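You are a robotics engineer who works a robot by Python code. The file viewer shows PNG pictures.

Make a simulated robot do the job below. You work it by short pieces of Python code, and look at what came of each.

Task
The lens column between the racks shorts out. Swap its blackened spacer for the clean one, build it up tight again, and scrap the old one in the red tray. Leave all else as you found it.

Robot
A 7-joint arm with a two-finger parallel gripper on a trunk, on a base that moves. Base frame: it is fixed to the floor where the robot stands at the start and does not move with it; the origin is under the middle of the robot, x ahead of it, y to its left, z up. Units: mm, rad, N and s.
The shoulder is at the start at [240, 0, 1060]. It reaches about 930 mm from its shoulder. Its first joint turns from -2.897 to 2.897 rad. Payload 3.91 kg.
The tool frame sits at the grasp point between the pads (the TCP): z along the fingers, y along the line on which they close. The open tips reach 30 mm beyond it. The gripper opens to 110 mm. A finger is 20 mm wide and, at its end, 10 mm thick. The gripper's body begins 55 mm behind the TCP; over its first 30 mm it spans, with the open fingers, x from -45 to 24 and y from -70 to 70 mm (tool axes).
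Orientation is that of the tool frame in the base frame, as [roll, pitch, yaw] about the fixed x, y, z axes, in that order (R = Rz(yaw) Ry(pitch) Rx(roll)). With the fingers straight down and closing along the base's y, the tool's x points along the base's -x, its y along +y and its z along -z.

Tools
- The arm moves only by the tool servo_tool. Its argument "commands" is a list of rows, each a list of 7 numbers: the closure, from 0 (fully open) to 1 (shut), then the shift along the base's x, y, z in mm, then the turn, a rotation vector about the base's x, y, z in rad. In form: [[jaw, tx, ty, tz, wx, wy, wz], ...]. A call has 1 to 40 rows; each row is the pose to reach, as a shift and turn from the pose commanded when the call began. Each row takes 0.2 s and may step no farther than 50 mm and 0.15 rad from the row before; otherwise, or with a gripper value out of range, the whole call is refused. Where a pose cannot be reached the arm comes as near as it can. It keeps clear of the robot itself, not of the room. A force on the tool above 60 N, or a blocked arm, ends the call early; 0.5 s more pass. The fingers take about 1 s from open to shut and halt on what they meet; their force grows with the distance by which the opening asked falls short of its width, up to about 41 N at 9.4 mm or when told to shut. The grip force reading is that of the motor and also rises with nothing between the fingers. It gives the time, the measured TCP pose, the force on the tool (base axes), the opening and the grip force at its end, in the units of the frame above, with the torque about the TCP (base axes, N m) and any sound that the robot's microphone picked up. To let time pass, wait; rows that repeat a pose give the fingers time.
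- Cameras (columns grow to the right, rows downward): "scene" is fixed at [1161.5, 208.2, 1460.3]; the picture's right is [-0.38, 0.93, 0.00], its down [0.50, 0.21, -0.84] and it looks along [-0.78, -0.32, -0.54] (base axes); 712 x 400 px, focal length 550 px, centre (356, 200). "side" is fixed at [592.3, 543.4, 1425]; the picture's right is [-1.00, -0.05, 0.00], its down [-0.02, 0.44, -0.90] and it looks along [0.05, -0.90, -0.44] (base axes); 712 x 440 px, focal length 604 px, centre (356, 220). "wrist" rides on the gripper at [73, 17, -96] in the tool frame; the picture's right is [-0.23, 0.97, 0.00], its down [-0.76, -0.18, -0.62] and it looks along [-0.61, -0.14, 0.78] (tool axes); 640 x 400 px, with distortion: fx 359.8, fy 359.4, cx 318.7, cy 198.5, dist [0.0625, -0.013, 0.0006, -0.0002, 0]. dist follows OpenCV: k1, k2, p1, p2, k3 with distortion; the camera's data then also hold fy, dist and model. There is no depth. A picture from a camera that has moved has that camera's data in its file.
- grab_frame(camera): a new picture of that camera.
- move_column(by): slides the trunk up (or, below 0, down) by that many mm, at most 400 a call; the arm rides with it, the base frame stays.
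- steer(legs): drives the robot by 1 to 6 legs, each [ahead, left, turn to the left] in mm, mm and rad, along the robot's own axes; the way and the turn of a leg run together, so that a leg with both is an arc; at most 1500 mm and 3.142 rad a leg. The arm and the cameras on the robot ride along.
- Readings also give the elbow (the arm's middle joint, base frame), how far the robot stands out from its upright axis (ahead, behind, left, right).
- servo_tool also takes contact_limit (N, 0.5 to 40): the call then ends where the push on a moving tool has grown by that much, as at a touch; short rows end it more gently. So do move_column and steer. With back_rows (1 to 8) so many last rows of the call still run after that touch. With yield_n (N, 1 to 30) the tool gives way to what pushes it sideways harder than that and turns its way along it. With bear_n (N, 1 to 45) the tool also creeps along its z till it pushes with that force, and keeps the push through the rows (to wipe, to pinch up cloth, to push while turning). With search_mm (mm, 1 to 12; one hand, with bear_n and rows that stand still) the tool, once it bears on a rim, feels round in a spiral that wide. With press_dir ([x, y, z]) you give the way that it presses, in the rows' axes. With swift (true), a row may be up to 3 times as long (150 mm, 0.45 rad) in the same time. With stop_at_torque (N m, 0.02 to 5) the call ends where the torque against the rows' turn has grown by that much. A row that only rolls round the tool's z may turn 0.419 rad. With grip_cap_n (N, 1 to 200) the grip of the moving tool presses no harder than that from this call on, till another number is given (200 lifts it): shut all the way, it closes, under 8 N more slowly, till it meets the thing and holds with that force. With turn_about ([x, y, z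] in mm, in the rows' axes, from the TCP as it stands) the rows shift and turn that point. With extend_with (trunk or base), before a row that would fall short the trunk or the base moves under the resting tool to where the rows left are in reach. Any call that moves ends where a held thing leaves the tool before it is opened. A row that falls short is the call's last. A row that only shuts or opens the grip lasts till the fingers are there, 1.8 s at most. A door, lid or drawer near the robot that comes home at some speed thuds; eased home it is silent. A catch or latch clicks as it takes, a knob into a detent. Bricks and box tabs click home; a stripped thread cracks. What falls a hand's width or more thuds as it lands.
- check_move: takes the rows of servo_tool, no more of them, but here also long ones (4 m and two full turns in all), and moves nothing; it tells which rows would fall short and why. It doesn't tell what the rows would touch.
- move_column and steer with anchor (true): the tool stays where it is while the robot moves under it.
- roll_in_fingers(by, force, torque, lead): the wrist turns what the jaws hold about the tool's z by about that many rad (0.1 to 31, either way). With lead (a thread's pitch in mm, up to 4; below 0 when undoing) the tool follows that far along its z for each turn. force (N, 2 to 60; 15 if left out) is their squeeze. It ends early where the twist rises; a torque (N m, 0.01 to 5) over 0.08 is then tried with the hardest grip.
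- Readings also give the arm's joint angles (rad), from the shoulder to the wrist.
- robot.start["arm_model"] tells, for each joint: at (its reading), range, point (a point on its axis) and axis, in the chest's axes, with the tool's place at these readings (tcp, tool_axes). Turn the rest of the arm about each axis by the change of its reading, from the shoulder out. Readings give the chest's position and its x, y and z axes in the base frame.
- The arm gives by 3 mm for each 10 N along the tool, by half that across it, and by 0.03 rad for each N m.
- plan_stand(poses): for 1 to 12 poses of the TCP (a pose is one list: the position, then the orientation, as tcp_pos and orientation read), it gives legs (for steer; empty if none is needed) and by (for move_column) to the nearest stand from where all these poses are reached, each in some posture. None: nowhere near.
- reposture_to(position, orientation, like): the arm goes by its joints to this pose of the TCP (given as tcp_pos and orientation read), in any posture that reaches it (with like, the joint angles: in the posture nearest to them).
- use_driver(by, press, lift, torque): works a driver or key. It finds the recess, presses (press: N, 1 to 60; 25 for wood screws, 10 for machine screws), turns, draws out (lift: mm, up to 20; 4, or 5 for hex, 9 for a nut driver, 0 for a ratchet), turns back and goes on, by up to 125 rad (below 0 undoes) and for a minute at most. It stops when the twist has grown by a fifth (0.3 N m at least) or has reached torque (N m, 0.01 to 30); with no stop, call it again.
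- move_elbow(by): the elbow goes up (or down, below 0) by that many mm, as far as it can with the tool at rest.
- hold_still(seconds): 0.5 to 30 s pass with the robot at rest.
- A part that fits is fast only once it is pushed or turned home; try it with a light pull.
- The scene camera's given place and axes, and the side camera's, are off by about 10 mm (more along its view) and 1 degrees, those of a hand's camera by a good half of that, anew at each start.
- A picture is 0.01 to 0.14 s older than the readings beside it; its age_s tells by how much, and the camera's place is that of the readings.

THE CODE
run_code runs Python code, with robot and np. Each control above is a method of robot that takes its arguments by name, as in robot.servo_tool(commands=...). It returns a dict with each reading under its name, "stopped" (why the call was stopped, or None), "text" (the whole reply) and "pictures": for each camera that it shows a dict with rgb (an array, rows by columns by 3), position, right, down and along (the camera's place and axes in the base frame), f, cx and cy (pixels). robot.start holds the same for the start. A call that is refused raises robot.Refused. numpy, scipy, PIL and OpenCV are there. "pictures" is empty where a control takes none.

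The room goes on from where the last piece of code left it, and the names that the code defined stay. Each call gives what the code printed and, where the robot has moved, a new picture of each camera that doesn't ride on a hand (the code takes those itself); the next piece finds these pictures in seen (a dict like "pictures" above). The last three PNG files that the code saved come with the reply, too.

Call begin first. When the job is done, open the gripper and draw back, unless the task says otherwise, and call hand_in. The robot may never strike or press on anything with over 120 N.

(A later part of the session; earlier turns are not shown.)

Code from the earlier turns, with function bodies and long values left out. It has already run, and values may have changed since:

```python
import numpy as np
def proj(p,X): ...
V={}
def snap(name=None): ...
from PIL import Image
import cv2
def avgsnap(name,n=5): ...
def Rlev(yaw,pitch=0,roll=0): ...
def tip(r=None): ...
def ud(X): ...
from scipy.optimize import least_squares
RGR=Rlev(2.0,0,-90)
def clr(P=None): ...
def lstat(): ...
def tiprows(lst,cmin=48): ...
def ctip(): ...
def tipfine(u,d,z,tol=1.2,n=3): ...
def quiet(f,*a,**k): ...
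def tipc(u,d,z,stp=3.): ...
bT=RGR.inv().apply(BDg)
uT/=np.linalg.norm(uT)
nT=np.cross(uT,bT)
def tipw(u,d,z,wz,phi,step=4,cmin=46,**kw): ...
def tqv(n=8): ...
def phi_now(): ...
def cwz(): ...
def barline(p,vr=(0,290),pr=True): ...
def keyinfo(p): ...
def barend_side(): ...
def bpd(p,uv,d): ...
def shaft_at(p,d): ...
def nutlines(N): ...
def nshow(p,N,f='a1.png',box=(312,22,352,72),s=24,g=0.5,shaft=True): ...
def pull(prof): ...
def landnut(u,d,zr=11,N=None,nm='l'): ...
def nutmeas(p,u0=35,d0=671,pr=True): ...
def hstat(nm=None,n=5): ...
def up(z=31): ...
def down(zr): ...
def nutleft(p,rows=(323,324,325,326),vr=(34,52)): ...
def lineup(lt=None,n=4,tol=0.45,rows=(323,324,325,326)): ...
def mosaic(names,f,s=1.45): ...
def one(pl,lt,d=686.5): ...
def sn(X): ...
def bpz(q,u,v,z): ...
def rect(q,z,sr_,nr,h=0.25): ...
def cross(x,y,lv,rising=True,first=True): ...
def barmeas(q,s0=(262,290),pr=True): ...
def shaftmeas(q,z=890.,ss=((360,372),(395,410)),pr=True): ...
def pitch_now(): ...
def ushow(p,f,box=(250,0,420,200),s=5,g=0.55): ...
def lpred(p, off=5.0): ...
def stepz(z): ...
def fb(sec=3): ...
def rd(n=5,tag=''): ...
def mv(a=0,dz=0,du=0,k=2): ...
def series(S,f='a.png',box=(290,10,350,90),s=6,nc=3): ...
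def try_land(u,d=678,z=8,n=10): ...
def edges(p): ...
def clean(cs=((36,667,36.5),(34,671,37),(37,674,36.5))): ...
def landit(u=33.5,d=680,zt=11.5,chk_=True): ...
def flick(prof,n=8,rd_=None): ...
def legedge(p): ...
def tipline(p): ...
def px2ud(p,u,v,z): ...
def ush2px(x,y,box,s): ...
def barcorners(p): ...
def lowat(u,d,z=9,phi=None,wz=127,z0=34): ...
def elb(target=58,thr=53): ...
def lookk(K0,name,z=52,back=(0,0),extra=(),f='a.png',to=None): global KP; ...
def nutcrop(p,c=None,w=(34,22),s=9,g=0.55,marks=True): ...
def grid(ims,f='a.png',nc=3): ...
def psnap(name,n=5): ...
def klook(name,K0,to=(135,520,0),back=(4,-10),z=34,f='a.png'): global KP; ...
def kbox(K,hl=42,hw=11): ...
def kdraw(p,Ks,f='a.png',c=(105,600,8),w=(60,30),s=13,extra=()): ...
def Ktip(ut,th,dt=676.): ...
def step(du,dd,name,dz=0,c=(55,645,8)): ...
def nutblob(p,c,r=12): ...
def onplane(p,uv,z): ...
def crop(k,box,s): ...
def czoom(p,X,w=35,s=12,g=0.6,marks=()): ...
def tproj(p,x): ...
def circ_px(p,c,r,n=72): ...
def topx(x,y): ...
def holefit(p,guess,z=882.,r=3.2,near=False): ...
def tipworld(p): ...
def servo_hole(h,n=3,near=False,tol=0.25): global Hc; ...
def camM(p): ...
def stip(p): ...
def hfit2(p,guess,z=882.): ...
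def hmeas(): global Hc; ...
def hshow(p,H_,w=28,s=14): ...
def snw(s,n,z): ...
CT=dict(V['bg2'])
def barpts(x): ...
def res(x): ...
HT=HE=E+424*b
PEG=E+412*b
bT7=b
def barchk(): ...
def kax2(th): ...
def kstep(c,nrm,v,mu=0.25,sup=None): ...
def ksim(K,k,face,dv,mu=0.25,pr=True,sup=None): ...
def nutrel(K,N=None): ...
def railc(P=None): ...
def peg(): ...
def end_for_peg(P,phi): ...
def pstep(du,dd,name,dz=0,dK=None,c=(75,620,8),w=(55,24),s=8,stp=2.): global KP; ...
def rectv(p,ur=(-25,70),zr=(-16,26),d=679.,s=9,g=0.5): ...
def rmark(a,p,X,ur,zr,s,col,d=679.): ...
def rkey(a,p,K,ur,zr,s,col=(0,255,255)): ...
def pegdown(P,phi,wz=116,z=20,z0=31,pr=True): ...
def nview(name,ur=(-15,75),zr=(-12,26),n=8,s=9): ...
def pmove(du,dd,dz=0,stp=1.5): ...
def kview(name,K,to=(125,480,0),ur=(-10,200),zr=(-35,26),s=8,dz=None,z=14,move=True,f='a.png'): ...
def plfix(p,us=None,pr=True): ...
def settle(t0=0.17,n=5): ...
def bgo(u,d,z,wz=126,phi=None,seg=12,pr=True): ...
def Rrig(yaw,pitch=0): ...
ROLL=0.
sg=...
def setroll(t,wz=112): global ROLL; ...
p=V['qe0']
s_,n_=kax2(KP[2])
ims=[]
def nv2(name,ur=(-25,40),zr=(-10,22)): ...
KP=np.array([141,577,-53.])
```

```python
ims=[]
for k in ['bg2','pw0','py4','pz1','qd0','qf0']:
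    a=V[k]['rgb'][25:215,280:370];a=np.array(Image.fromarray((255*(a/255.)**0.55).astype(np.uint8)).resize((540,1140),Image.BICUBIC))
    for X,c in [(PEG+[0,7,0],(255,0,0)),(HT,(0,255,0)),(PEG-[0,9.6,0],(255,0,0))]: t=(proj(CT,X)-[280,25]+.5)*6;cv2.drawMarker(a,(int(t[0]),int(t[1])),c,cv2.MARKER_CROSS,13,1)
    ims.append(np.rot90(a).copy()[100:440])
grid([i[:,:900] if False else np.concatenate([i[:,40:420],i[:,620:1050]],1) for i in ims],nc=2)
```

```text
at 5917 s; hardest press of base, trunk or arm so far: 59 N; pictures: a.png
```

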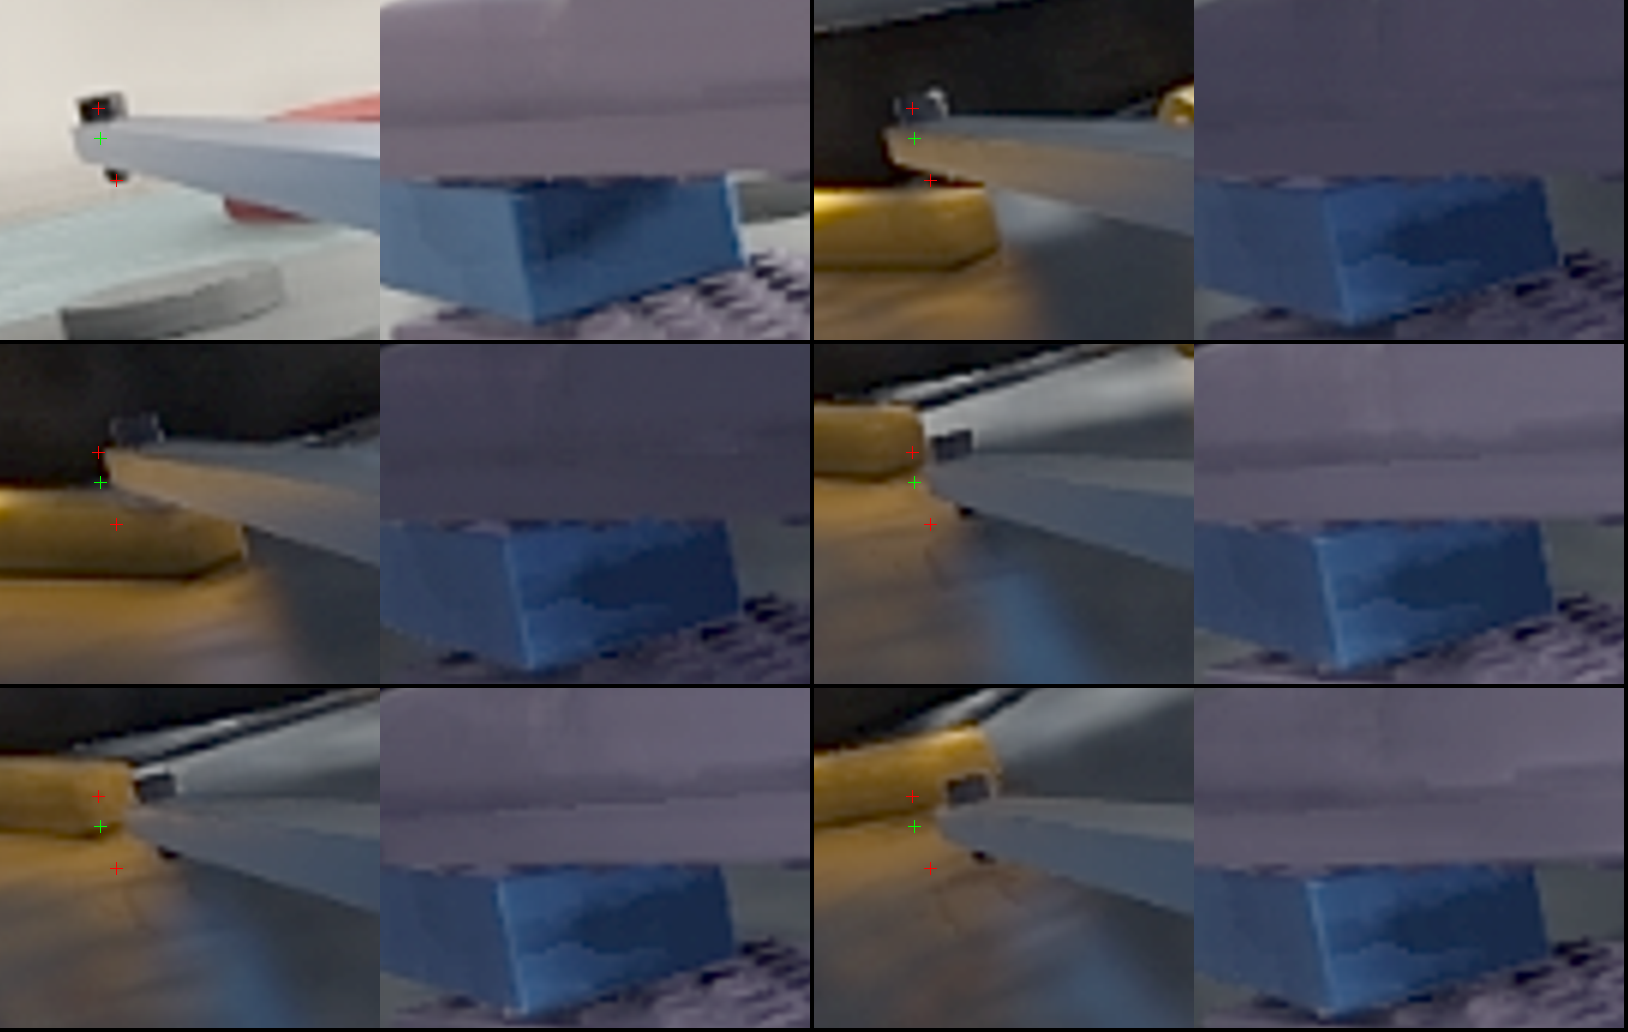

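```python
def barcal(pts,z0=13.):
    global HT,HE,PEG,bT7
    def res(x):
        E,b,n_,u_=barpts(x);P_=[E+7*n_-4*u_,E+7*n_+4*u_,E-7*n_-4*u_,E+412*b+7*u_]
        return np.r_[(np.array([proj(CT,y) for y in P_])-pts).ravel(),(x[2]-z0)*0.5]
    o=least_squares(res,[1.8,0,11.5,0,0]);E,b,n_,u_=barpts(o.x);HT=HE=E+424*b;PEG=E+412*b;bT7=b;print('near end',E.round(1),'yaw %.1f'%np.degrees(o.x[4]),'HT',HT.round(1),o.fun.round(1))
barcal([(298.3,150.8),(320.8,147.2),(308.8,187.2),(335.8,56.7)],z0=14)
def headcal(du,dz=0.):
    """the head is seen du mm to the left of / dz above its mark"""
    global HT,HE,PEG
    v=du*nT+dz*uT;HT=HE=HT+v*424/412;PEG=PEG+v
_rkey=rkey
def rkey(a,p,K,ur,zr,s,col=(0,255,255)):
    a=_rkey(a,p,K,ur,zr,s,col);M=camM(p)@camM(CT).T;T=lambda x:p['position']+M@(x-CT['position'])
    P_=[rmark(a,p,T(PEG+h*uT+5*(np.cos(t)*nT+np.sin(t)*bT)),ur,zr,s,col) for t in np.arange(0,6.28,0.4) for h in(4,10)]
    cv2.polylines(a,[cv2.convexHull(np.array(P_,np.int32))],True,(255,255,0),1);return a
KP=np.array([136,583,-52.5]);kview('qf0',KP,move=False,zr=(-45,26));print(ud(tip()).round(1),nutrel(KP))
```

```text
near end [ 1.8 -0.8 13.4] yaw -1.7 HT [-90.3  -2.8 427.3] [ 0.5  0.7  0.  -0.3 -0.5 -0.4  0.   0.  -0.3]
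plinth 0.0 from 32 of 42, u -139..182
[123.5 478.   12.6] (-9.3, 25.5)
at 5917 s; hardest press of base, trunk or arm so far: 59 N; pictures: a.png
```

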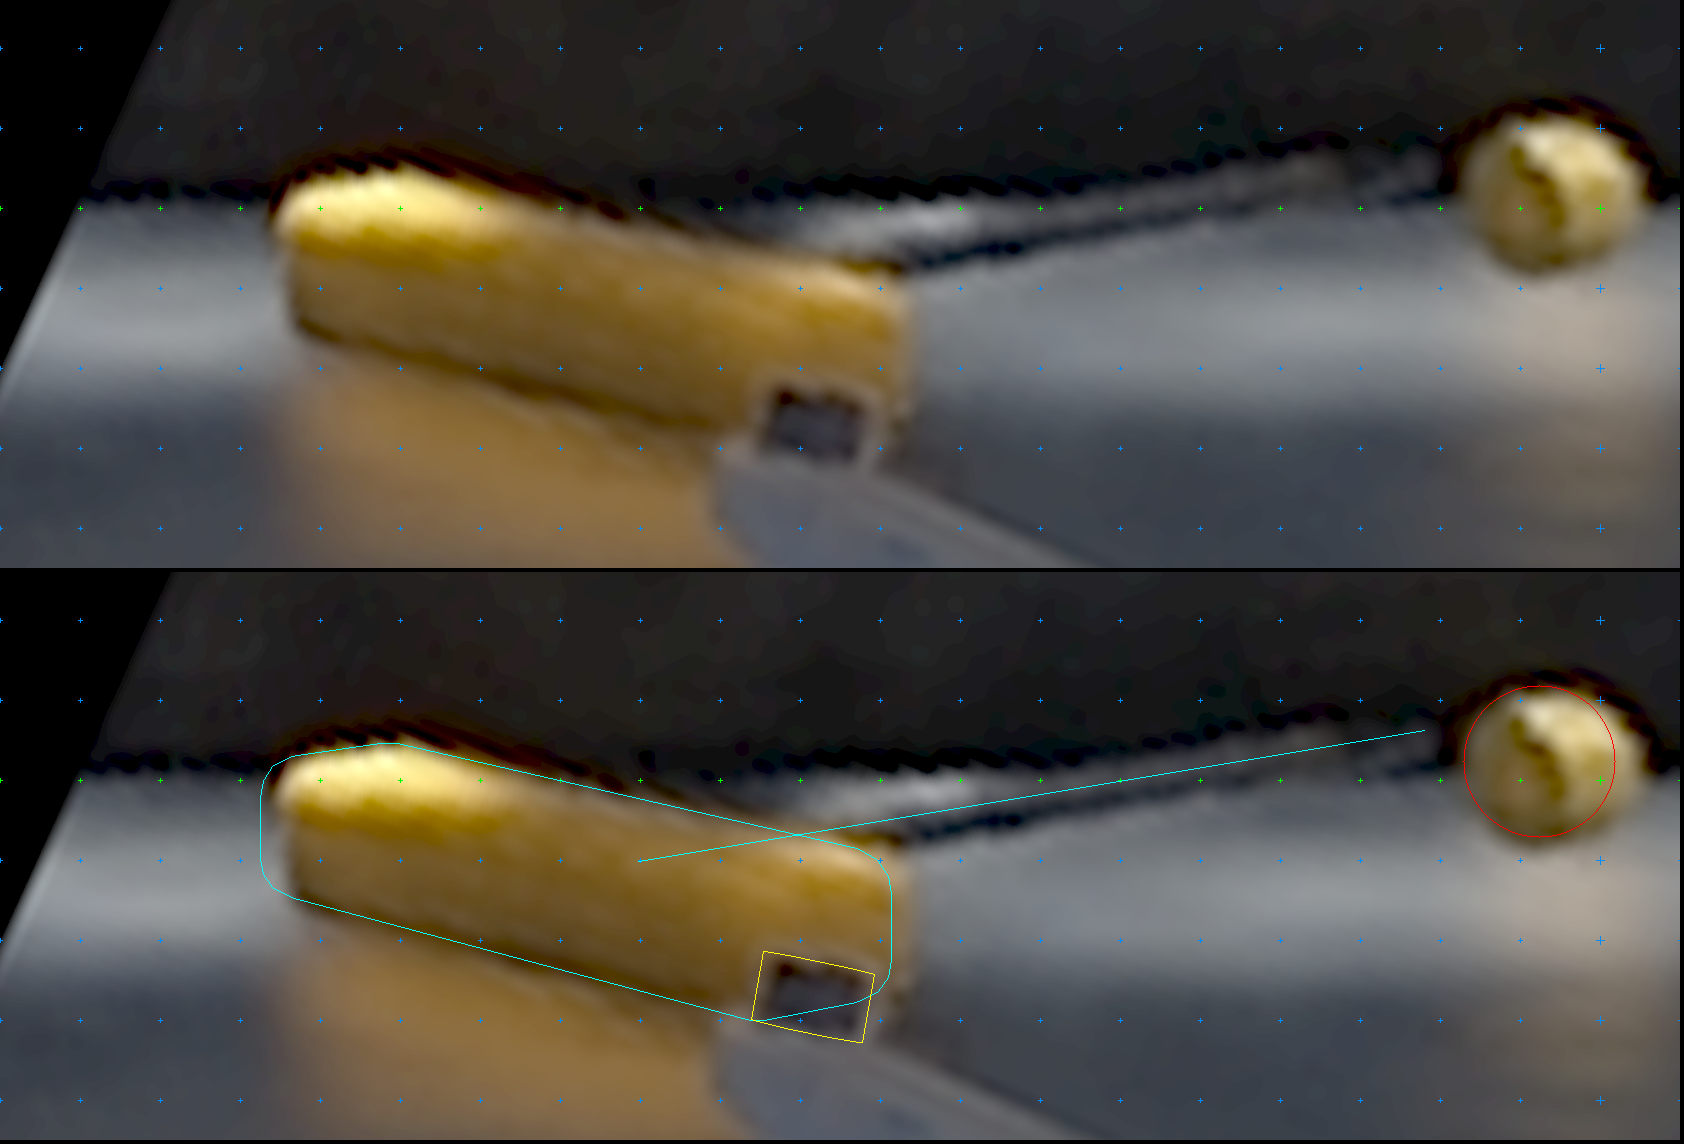

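```python
KP=np.array([135.5,583.5,-52.5])
for wt in(0.02,0.04,0.06,0.1):
    sup=np.array([[38,6.5,(1-wt)/2],[-38,6.5,(1-wt)/2],[0,141,wt]]);print(wt,end=' ');ksim([148.5,574,-61],-7.6,-1,(-13.2,8.3),sup=sup)
s_,n_=kax2(KP[2]);pegdown(KP[:2]-10*n_+19*s_,0,wz=112,z=21);settle(0.25)
ims=[nview('qg0')]
for i in range(3): pmove(*(-s_*(10 if i==0 else 4.5)));ims.append(nview('qg%d'%(i+1)))
grid(ims,nc=2)
```

```text
0.02 H [137.3 583.1] th -51.4 tip [ 27.1 671. ] k -7.0
0.04 H [136.6 582.9] th -54.7 tip [ 21.6 664.4] k -7.3
0.06 H [136.2 582.7] th -56.9 tip [ 18.1 659.8] k -7.4
0.1 H [135.8 582.5] th -58.7 tip [ 15.3 655.8] k -7.5
peg [115.  590.8  23.1] wanted [114.3 587.1] end z 21.3 [ 0.312 -0.04   0.75 ] clr 46 rail 62
end z 16.5 torque 0.01 peg [115.  591.1  18.5]
peg [120.2 584.8  17.6] [-0.135 -0.19   0.446] clr 45 rail 68
peg [125.9 583.5  17.4] [-0.159 -0.15   0.7  ] clr 47 rail 68
peg [129.5 578.3  18.3] [-0.106 -0.145  0.283] clr 53 rail 70
at 5959 s; hardest press of base, trunk or arm so far: 59 N; pictures: scene, side, a.png
```

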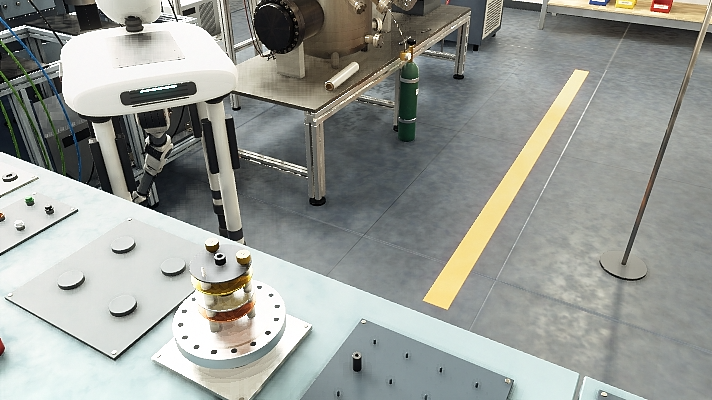

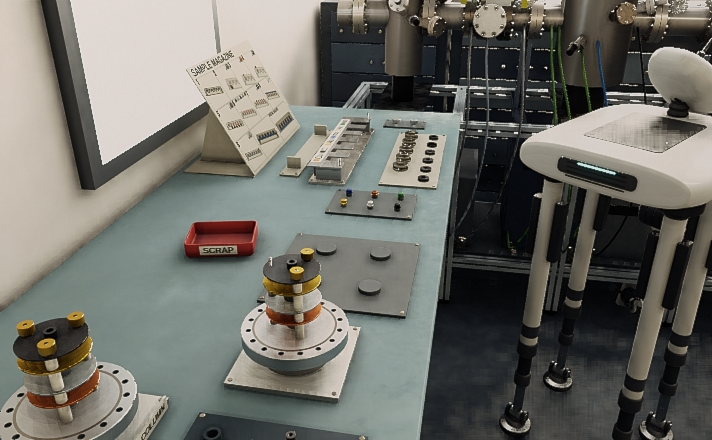

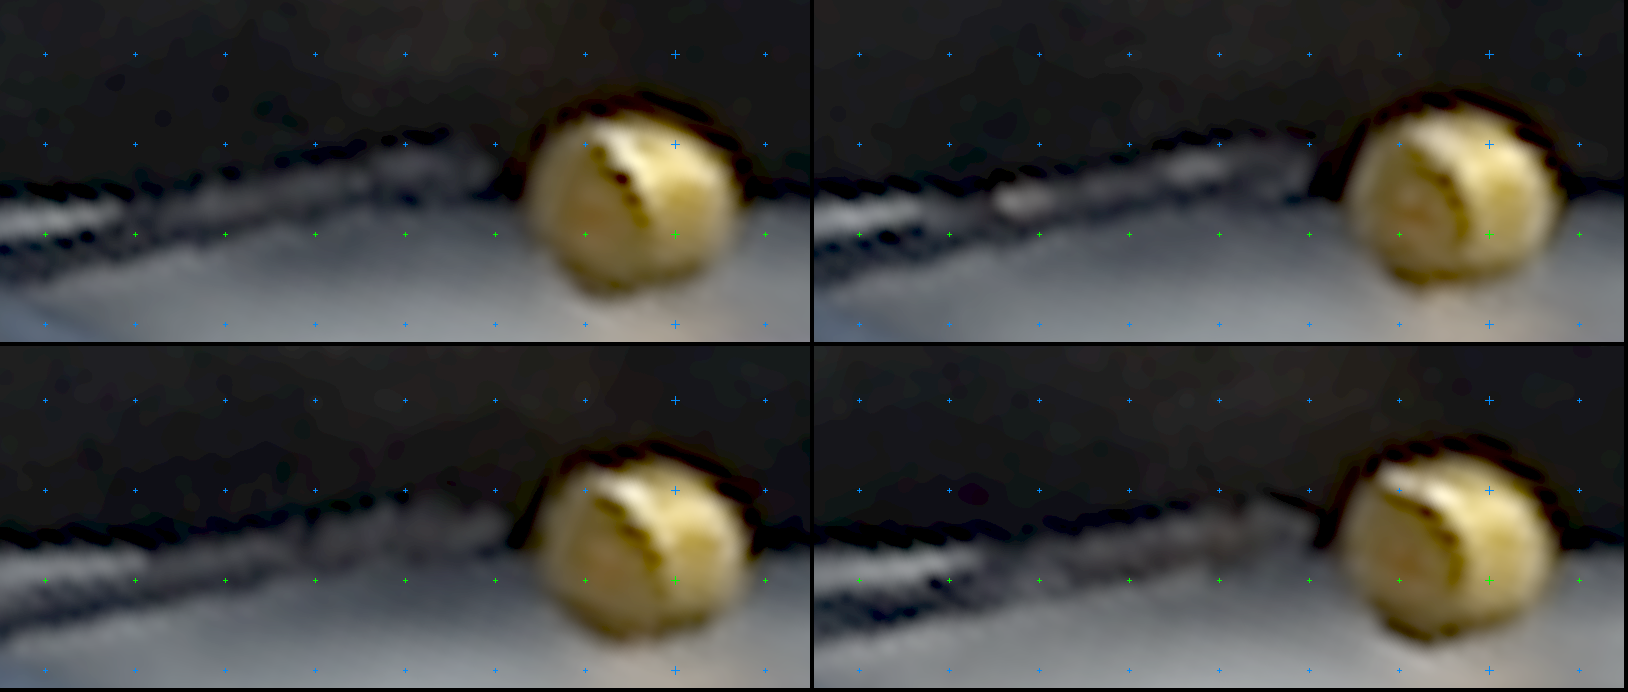

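```python
def liftoff(du=-2,dd=1.2): quiet(tiprows,[(du/2,dd/2,1),(du,dd,3),(du,dd,8),(du,dd,15),(du,dd,15)],cmin=41)
liftoff();KP=np.array([143,578,-55.5]);kview('qh0',KP,to=(128,480,0),zr=(-45,26));print(nutrel(KP))
```

```text
plinth 1.0 from 38 of 46, u -133..188
(0.5, 18.4)
at 5974 s; hardest press of base, trunk or arm so far: 59 N; pictures: scene, side, a.png
```

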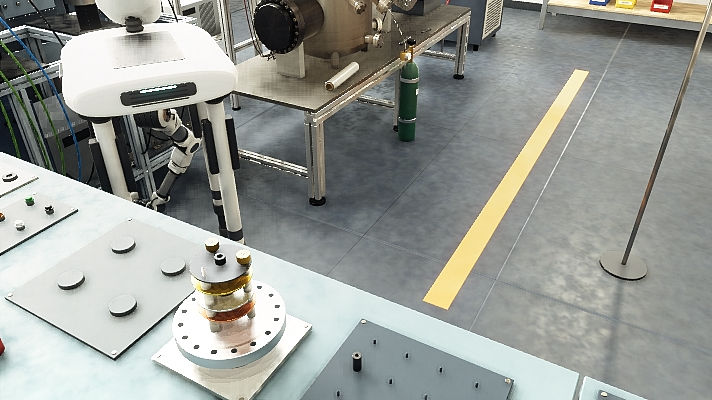

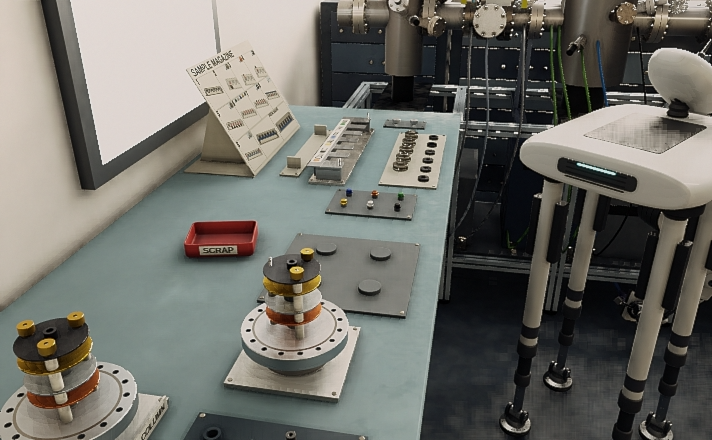

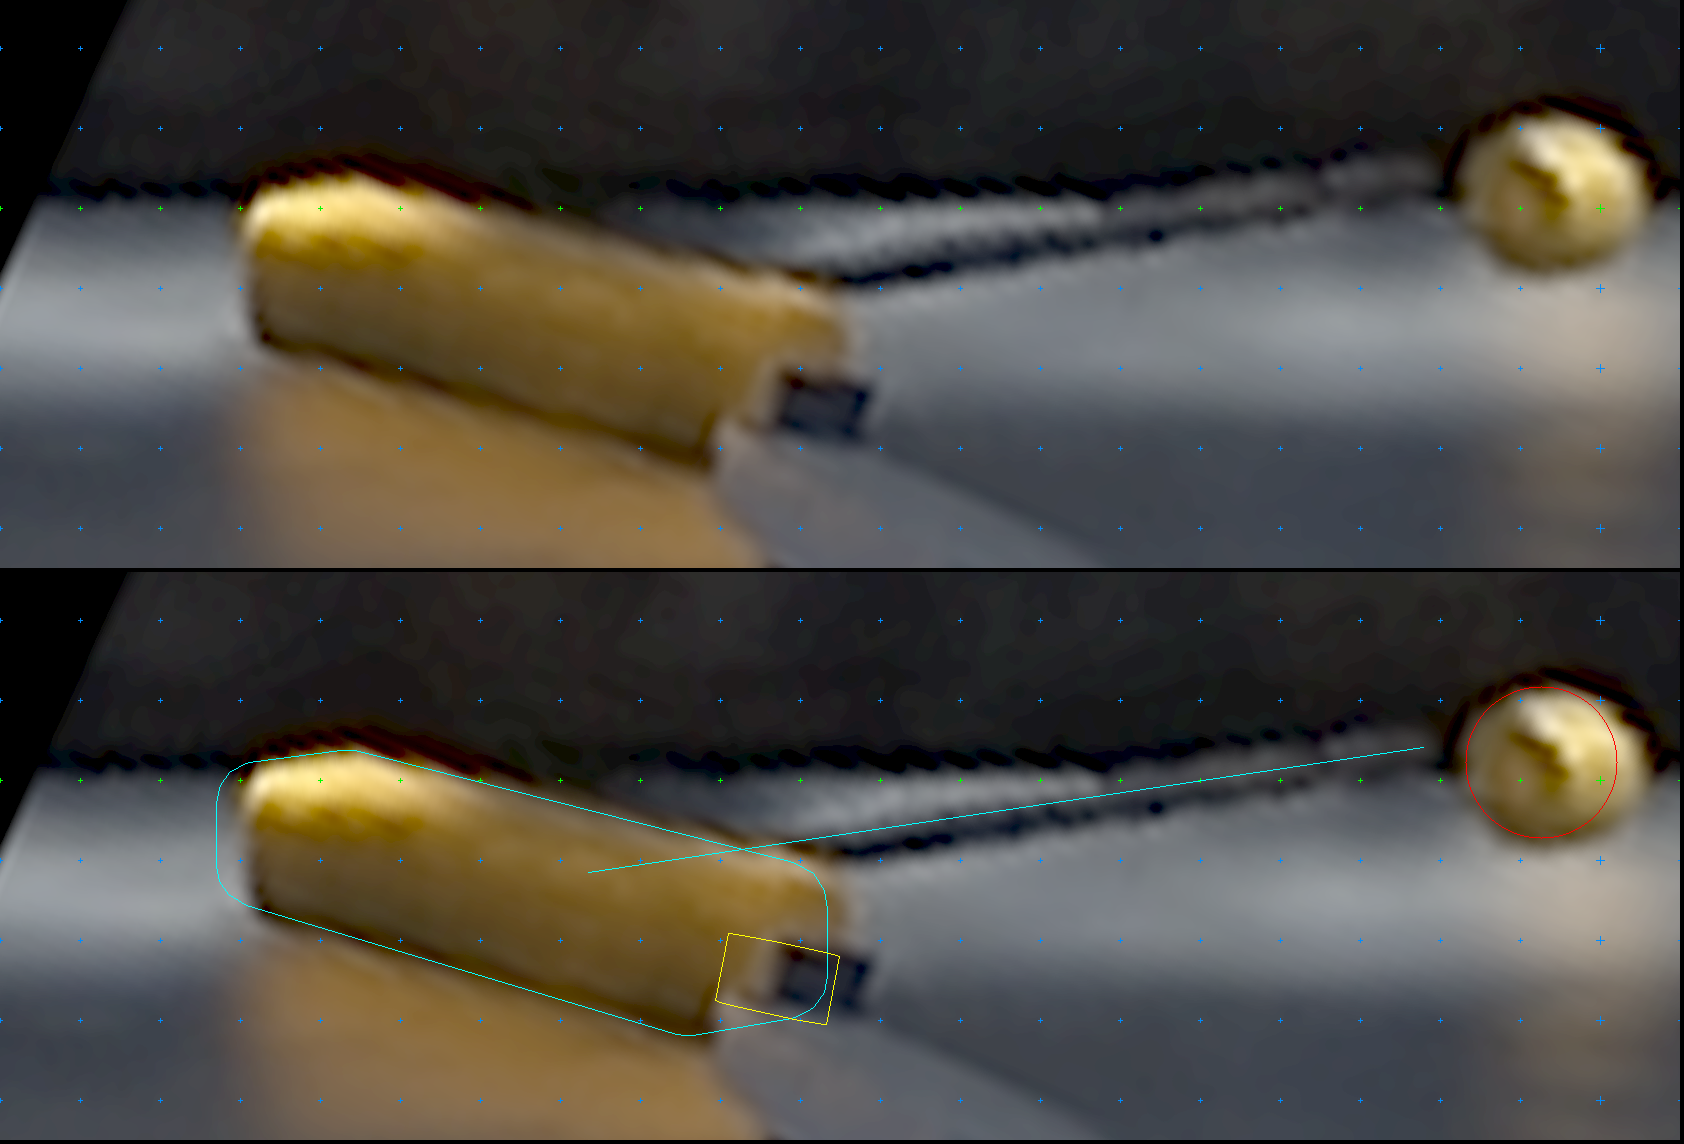

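```python
headcal(-4.0);KP=np.array([141.5,578,-56.]);SUP=np.array([[38,6.5,.487],[-38,6.5,.487],[0,141,.026]])
def sethz(z,tol=1.0):
    for i in range(4):
        e=z-np.mean([ud(tip(robot.hold_still(seconds=0.5)))[2]])
        if abs(e)<tol: break
        quiet(tiprows,[(0,0,0.35*e),(0,0,0.7*e),(0,0,0.7*e)],cmin=41)
    print('end z %.1f'%ud(tip())[2],tqv(1),'peg',peg().round(1))
def wview(name,ur=(-15,185),zr=(-36,22),s=4.5): V[name]=plfix(avgsnap(name,6),pr=False);return rectv(V[name],ur,zr,s=s)
s_,n_=kax2(KP[2]);pegdown(KP[:2]-8*n_+18*s_,0,wz=112,z=22);sethz(20.3)
ims=[wview('qi0')]
for i in range(3): pmove(*(-s_*(6 if i==0 else 3)),stp=1);ims.append(wview('qi%d'%(i+1)))
grid(ims,nc=2)
```

```text
peg [121.4 585.4  24.4] wanted [122.1 581.4] end z 22.5 [ 0.287 -0.03   0.153] clr 46 rail 66
end z 20.6 [0.293 0.01  0.741] peg [120.6 584.1  22.5]
peg [125.6 581.2  20.5] [ 0.29  -0.06  -0.024] clr 46 rail 69
peg [128.7 579.3  22. ] [ 0.279 -0.01   0.047] clr 49 rail 69
peg [131.  578.5  20.9] [ 0.299 -0.02   0.806] clr 46 rail 71
at 6010 s; hardest press of base, trunk or arm so far: 59 N; pictures: scene, side, a.png
```

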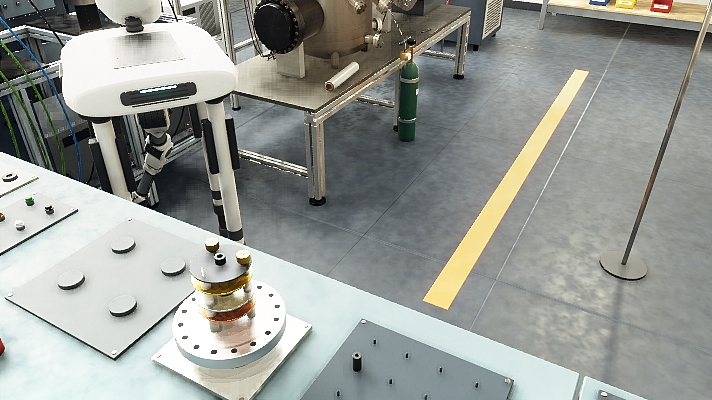

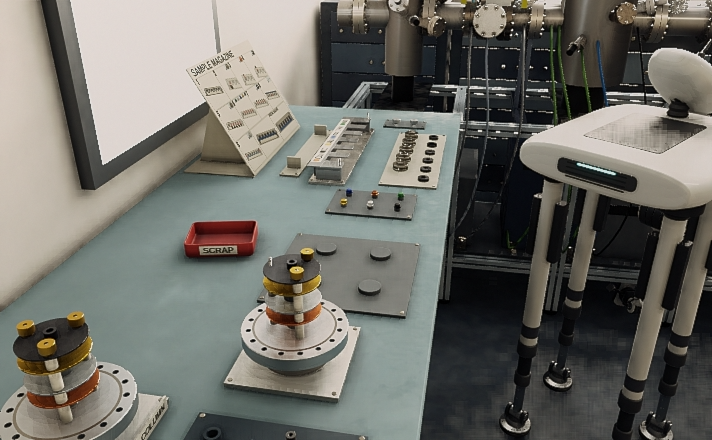

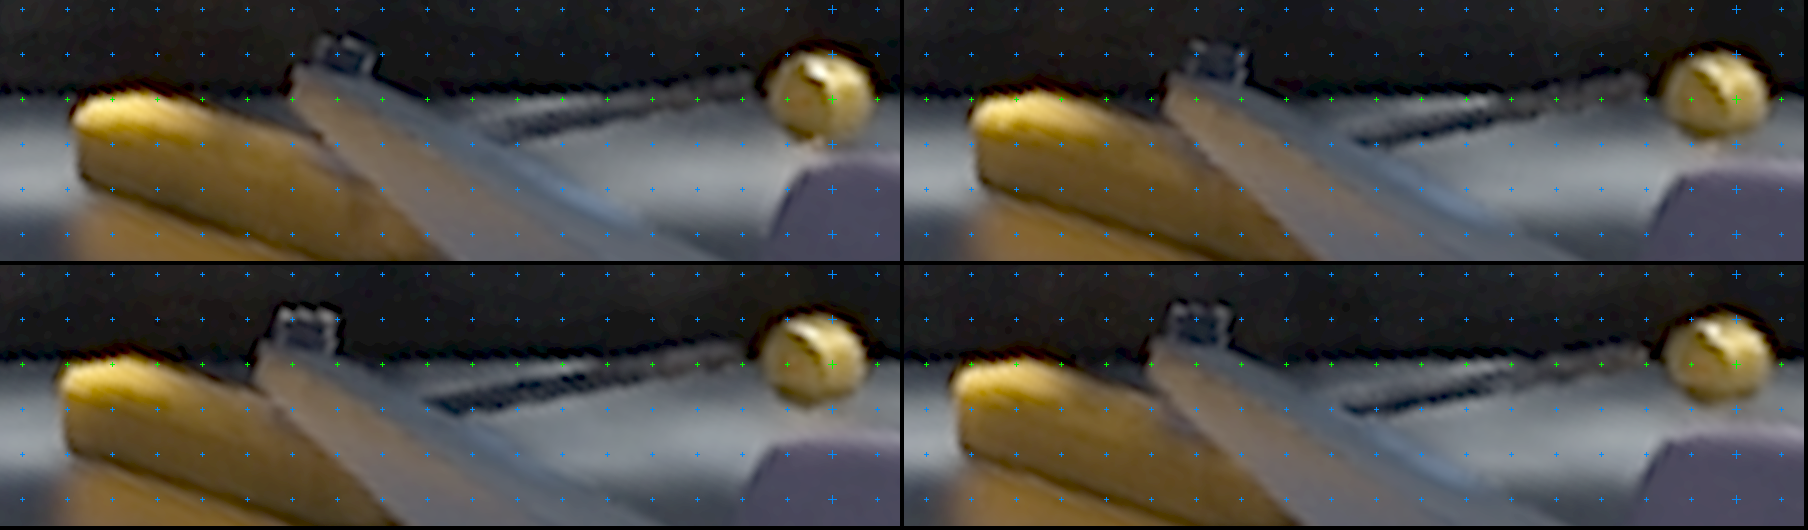

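```python
liftoff();KP=np.array([147.5,574,-58.]);kview('qj0',KP,to=(115,480,-1),zr=(-45,26));print(nutrel(KP))
```

```text
plinth 1.6 from 37 of 44, u -142..101
(7.1, 11.2)
at 6026 s; hardest press of base, trunk or arm so far: 59 N; pictures: scene, side, a.png
```

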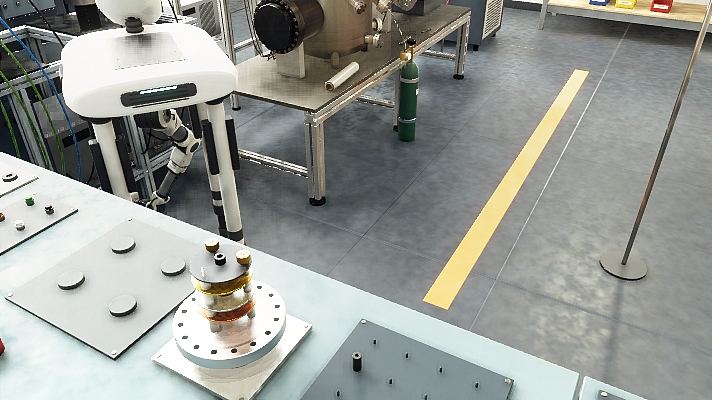

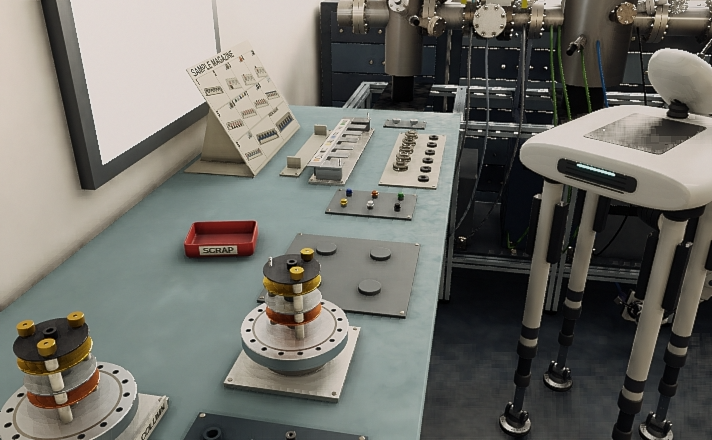

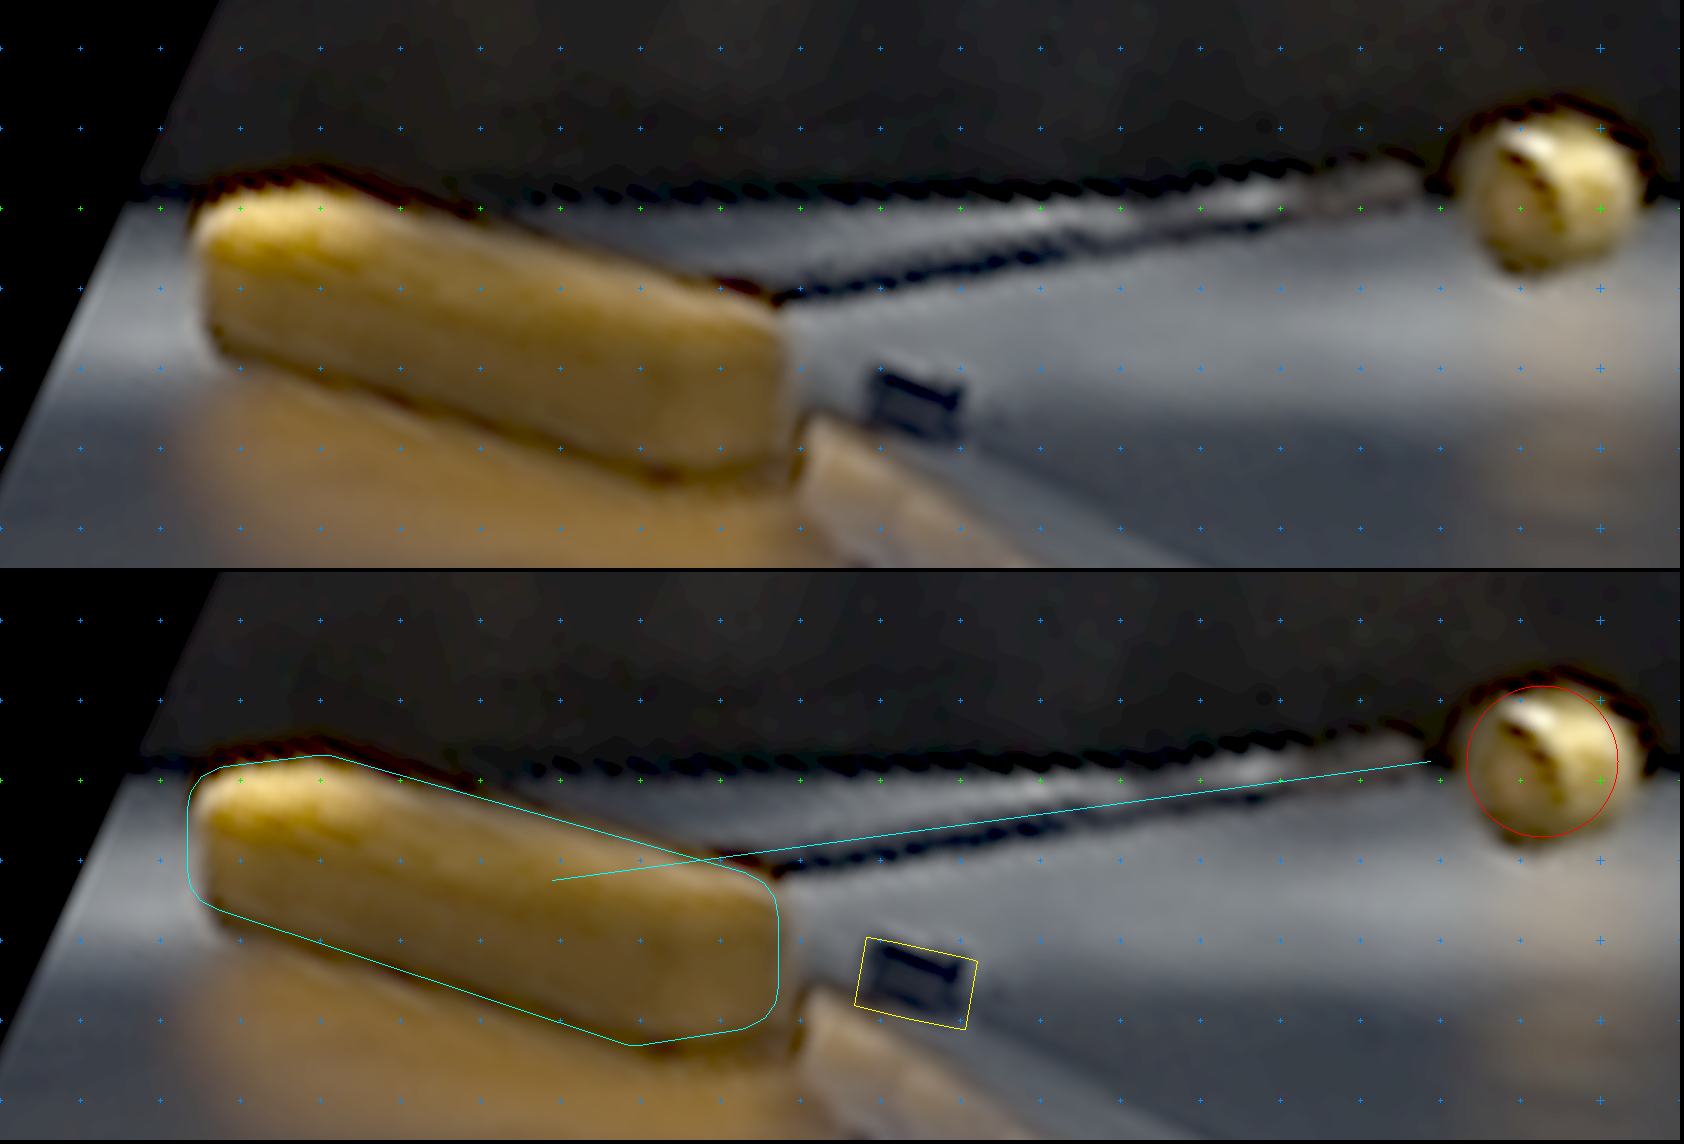

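```python
KP=np.array([147.5,573,-57.5]);s_,n_=kax2(KP[2])
def behind(K,k,gap=7,phi=1.,z=11,wz=112):
    s,n=kax2(K[2]);f=np.radians(phi)+np.arctan2(bT7[0],bT7[2])-np.arctan2(bT[0],bT[2]);l=np.array([np.cos(f),-np.sin(f)]);E=K[:2]+k*n-(11+gap)*s+7*l*np.clip(-(s@l)/0.15,-1,1)+[0,3]
    c=ctip()
    if c[2]<29: quiet(tipc,c[0],c[1],31)
    E0=E-4*s;bgo(E0[0],E0[1],31,wz,phi,seg=15,pr=False);quiet(tipfine,E0[0],E0[1],27,1.5,1);c=ctip();dz=z-ud(tip())[2];quiet(tiprows,[(0,0,dz*(i+1)/5) for i in range(5)]+[(0,0,dz)]*2,cmin=41);elb()
    e=np.r_[E,z]-ud(tip());quiet(tiprows,[tuple(e*(i+1)/3) for i in range(3)]+[tuple(e)]*2,cmin=41);print('end',ud(tip()).round(1),'wanted',E.round(1),tqv(1),'clr %.0f rail %.0f'%(clr(),railc()));elb()
behind(KP,10,gap=5);ims=[nv2('qk0')]
pmove(*(s_*4),stp=1);ims.append(nv2('qk1'))
for i in range(4): pmove(*(s_*1.8),stp=0.6);ims.append(nv2('qk%d'%(i+2)))
grid(ims,nc=3)
```

```text
end [174.3 574.5  11.2] wanted [173.4 575.9] [ 0.281 -0.03   0.534] clr 50 rail 82
peg [169.4 564.9  15.5] [0.296 0.01  0.839] clr 46 rail 80
peg [169.  565.   13.3] [ 0.287 -0.015  0.488] clr 45 rail 80
peg [167.  567.2  11.8] [ 0.269  0.025 -0.062] clr 48 rail 79
peg [167.4 568.6  13.7] [0.301 0.065 0.225] clr 44 rail 78
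peg [165.4 569.5  12.1] [0.325 0.025 0.463] clr 47 rail 77
at 6064 s; hardest press of base, trunk or arm so far: 59 N; pictures: scene, side, a.png
```

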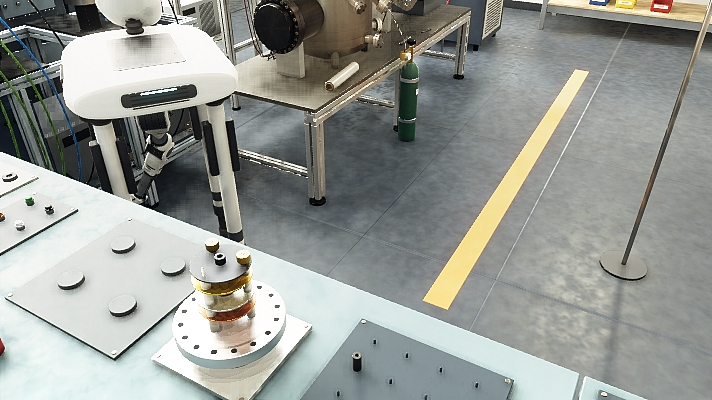

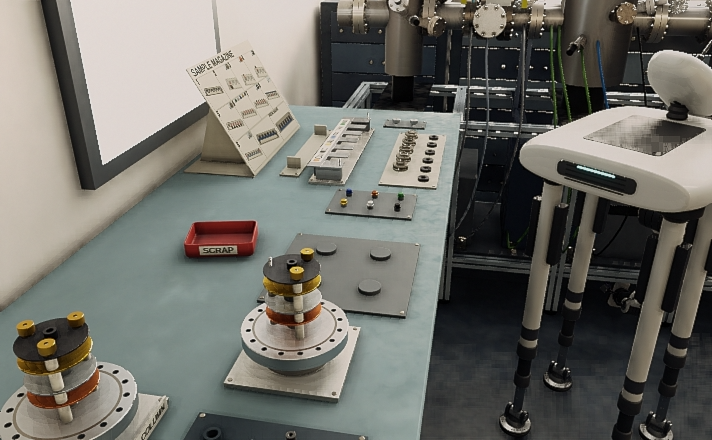

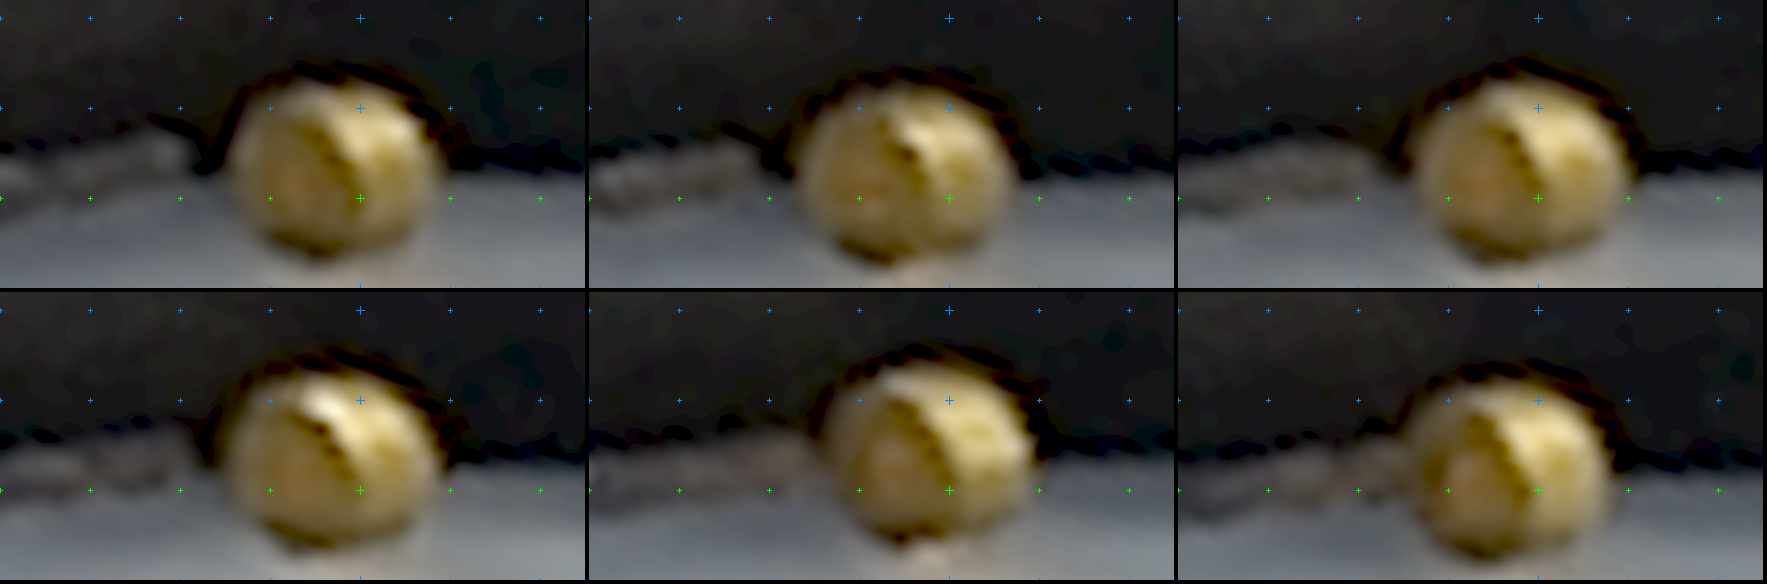

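```python
ims=[rectv(V['qk5'],(-25,40),(-10,22),s=9)]
for i in range(2): pmove(*(s_*1.6),stp=0.5);ims.append(nv2('ql%d'%i))
grid(ims,nc=3)
```

```text
peg [164.8 569.9  12.3] [0.324 0.07  0.389] clr 48 rail 76
peg [163.  571.1  12.7] [0.262 0.05  0.54 ] clr 47 rail 76
at 6071 s; hardest press of base, trunk or arm so far: 59 N; pictures: scene, side, a.png
```

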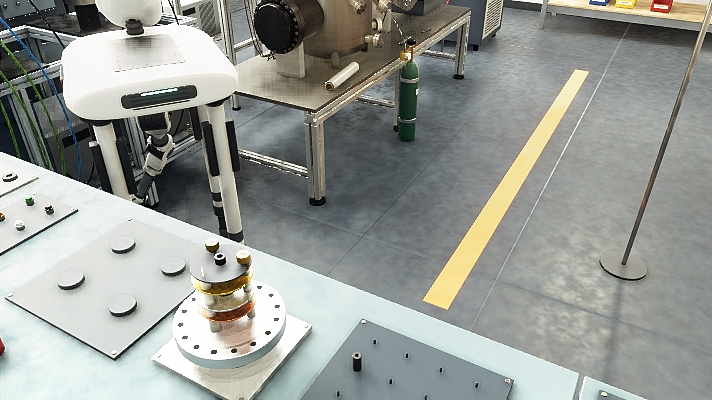

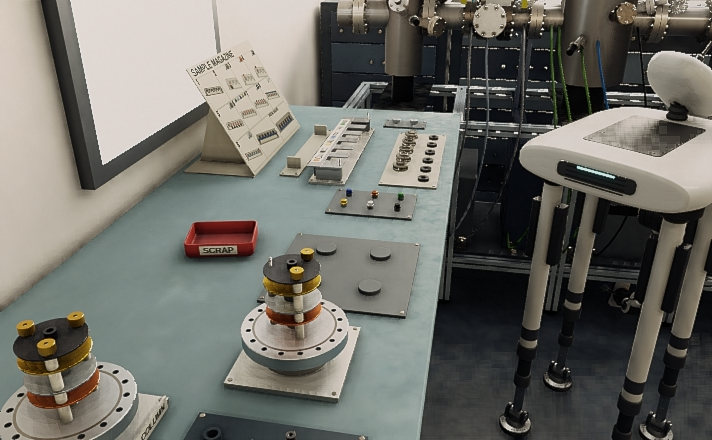

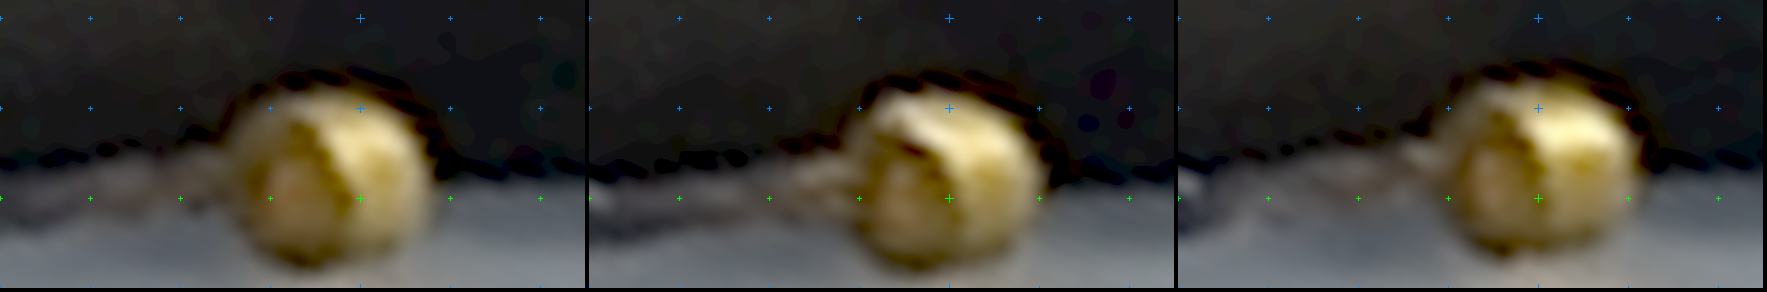

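```python
ims=[]
for i in range(3): pmove(*(s_*1.6),stp=0.5);ims.append(nv2('qm%d'%i))
grid(ims,nc=3)
```

```text
peg [161.9 571.4  11.9] [ 0.313  0.045 -0.034] clr 47 rail 75
peg [162.3 573.6  13.8] [0.269 0.12  0.142] clr 46 rail 74
peg [157.1 573.8  12.5] [0.328 0.035 0.039] clr 45 rail 74
at 6080 s; hardest press of base, trunk or arm so far: 59 N; pictures: scene, side, a.png
```

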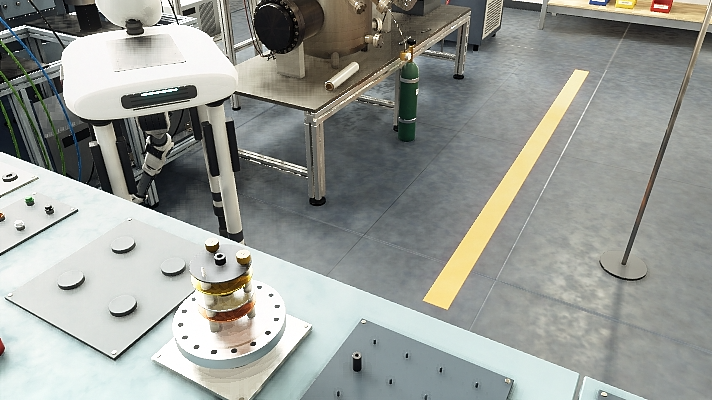

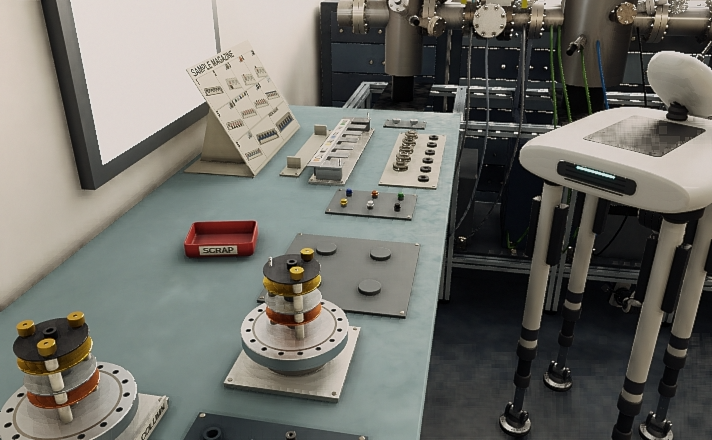

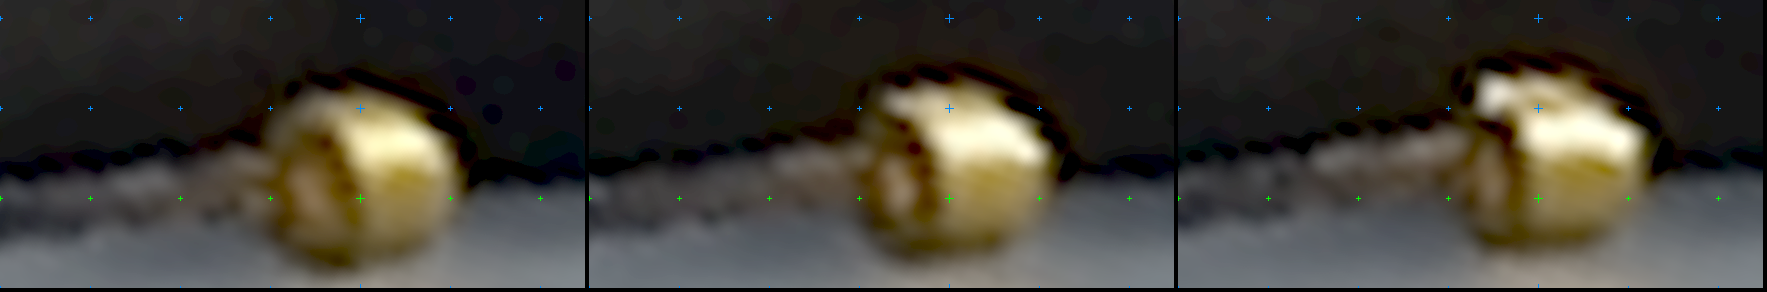

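```python
ims=[]
for i in range(2): pmove(*(s_*1.5),stp=0.5);ims.append(nv2('qn%d'%i))
grid(ims,nc=3)
```

```text
peg [157.4 573.9  12.1] [ 0.301 -0.02  -0.025] clr 50 rail 73
peg [156.3 575.6  13.2] [0.276 0.05  0.216] clr 47 rail 72
at 6086 s; hardest press of base, trunk or arm so far: 59 N; pictures: scene, side, a.png
```

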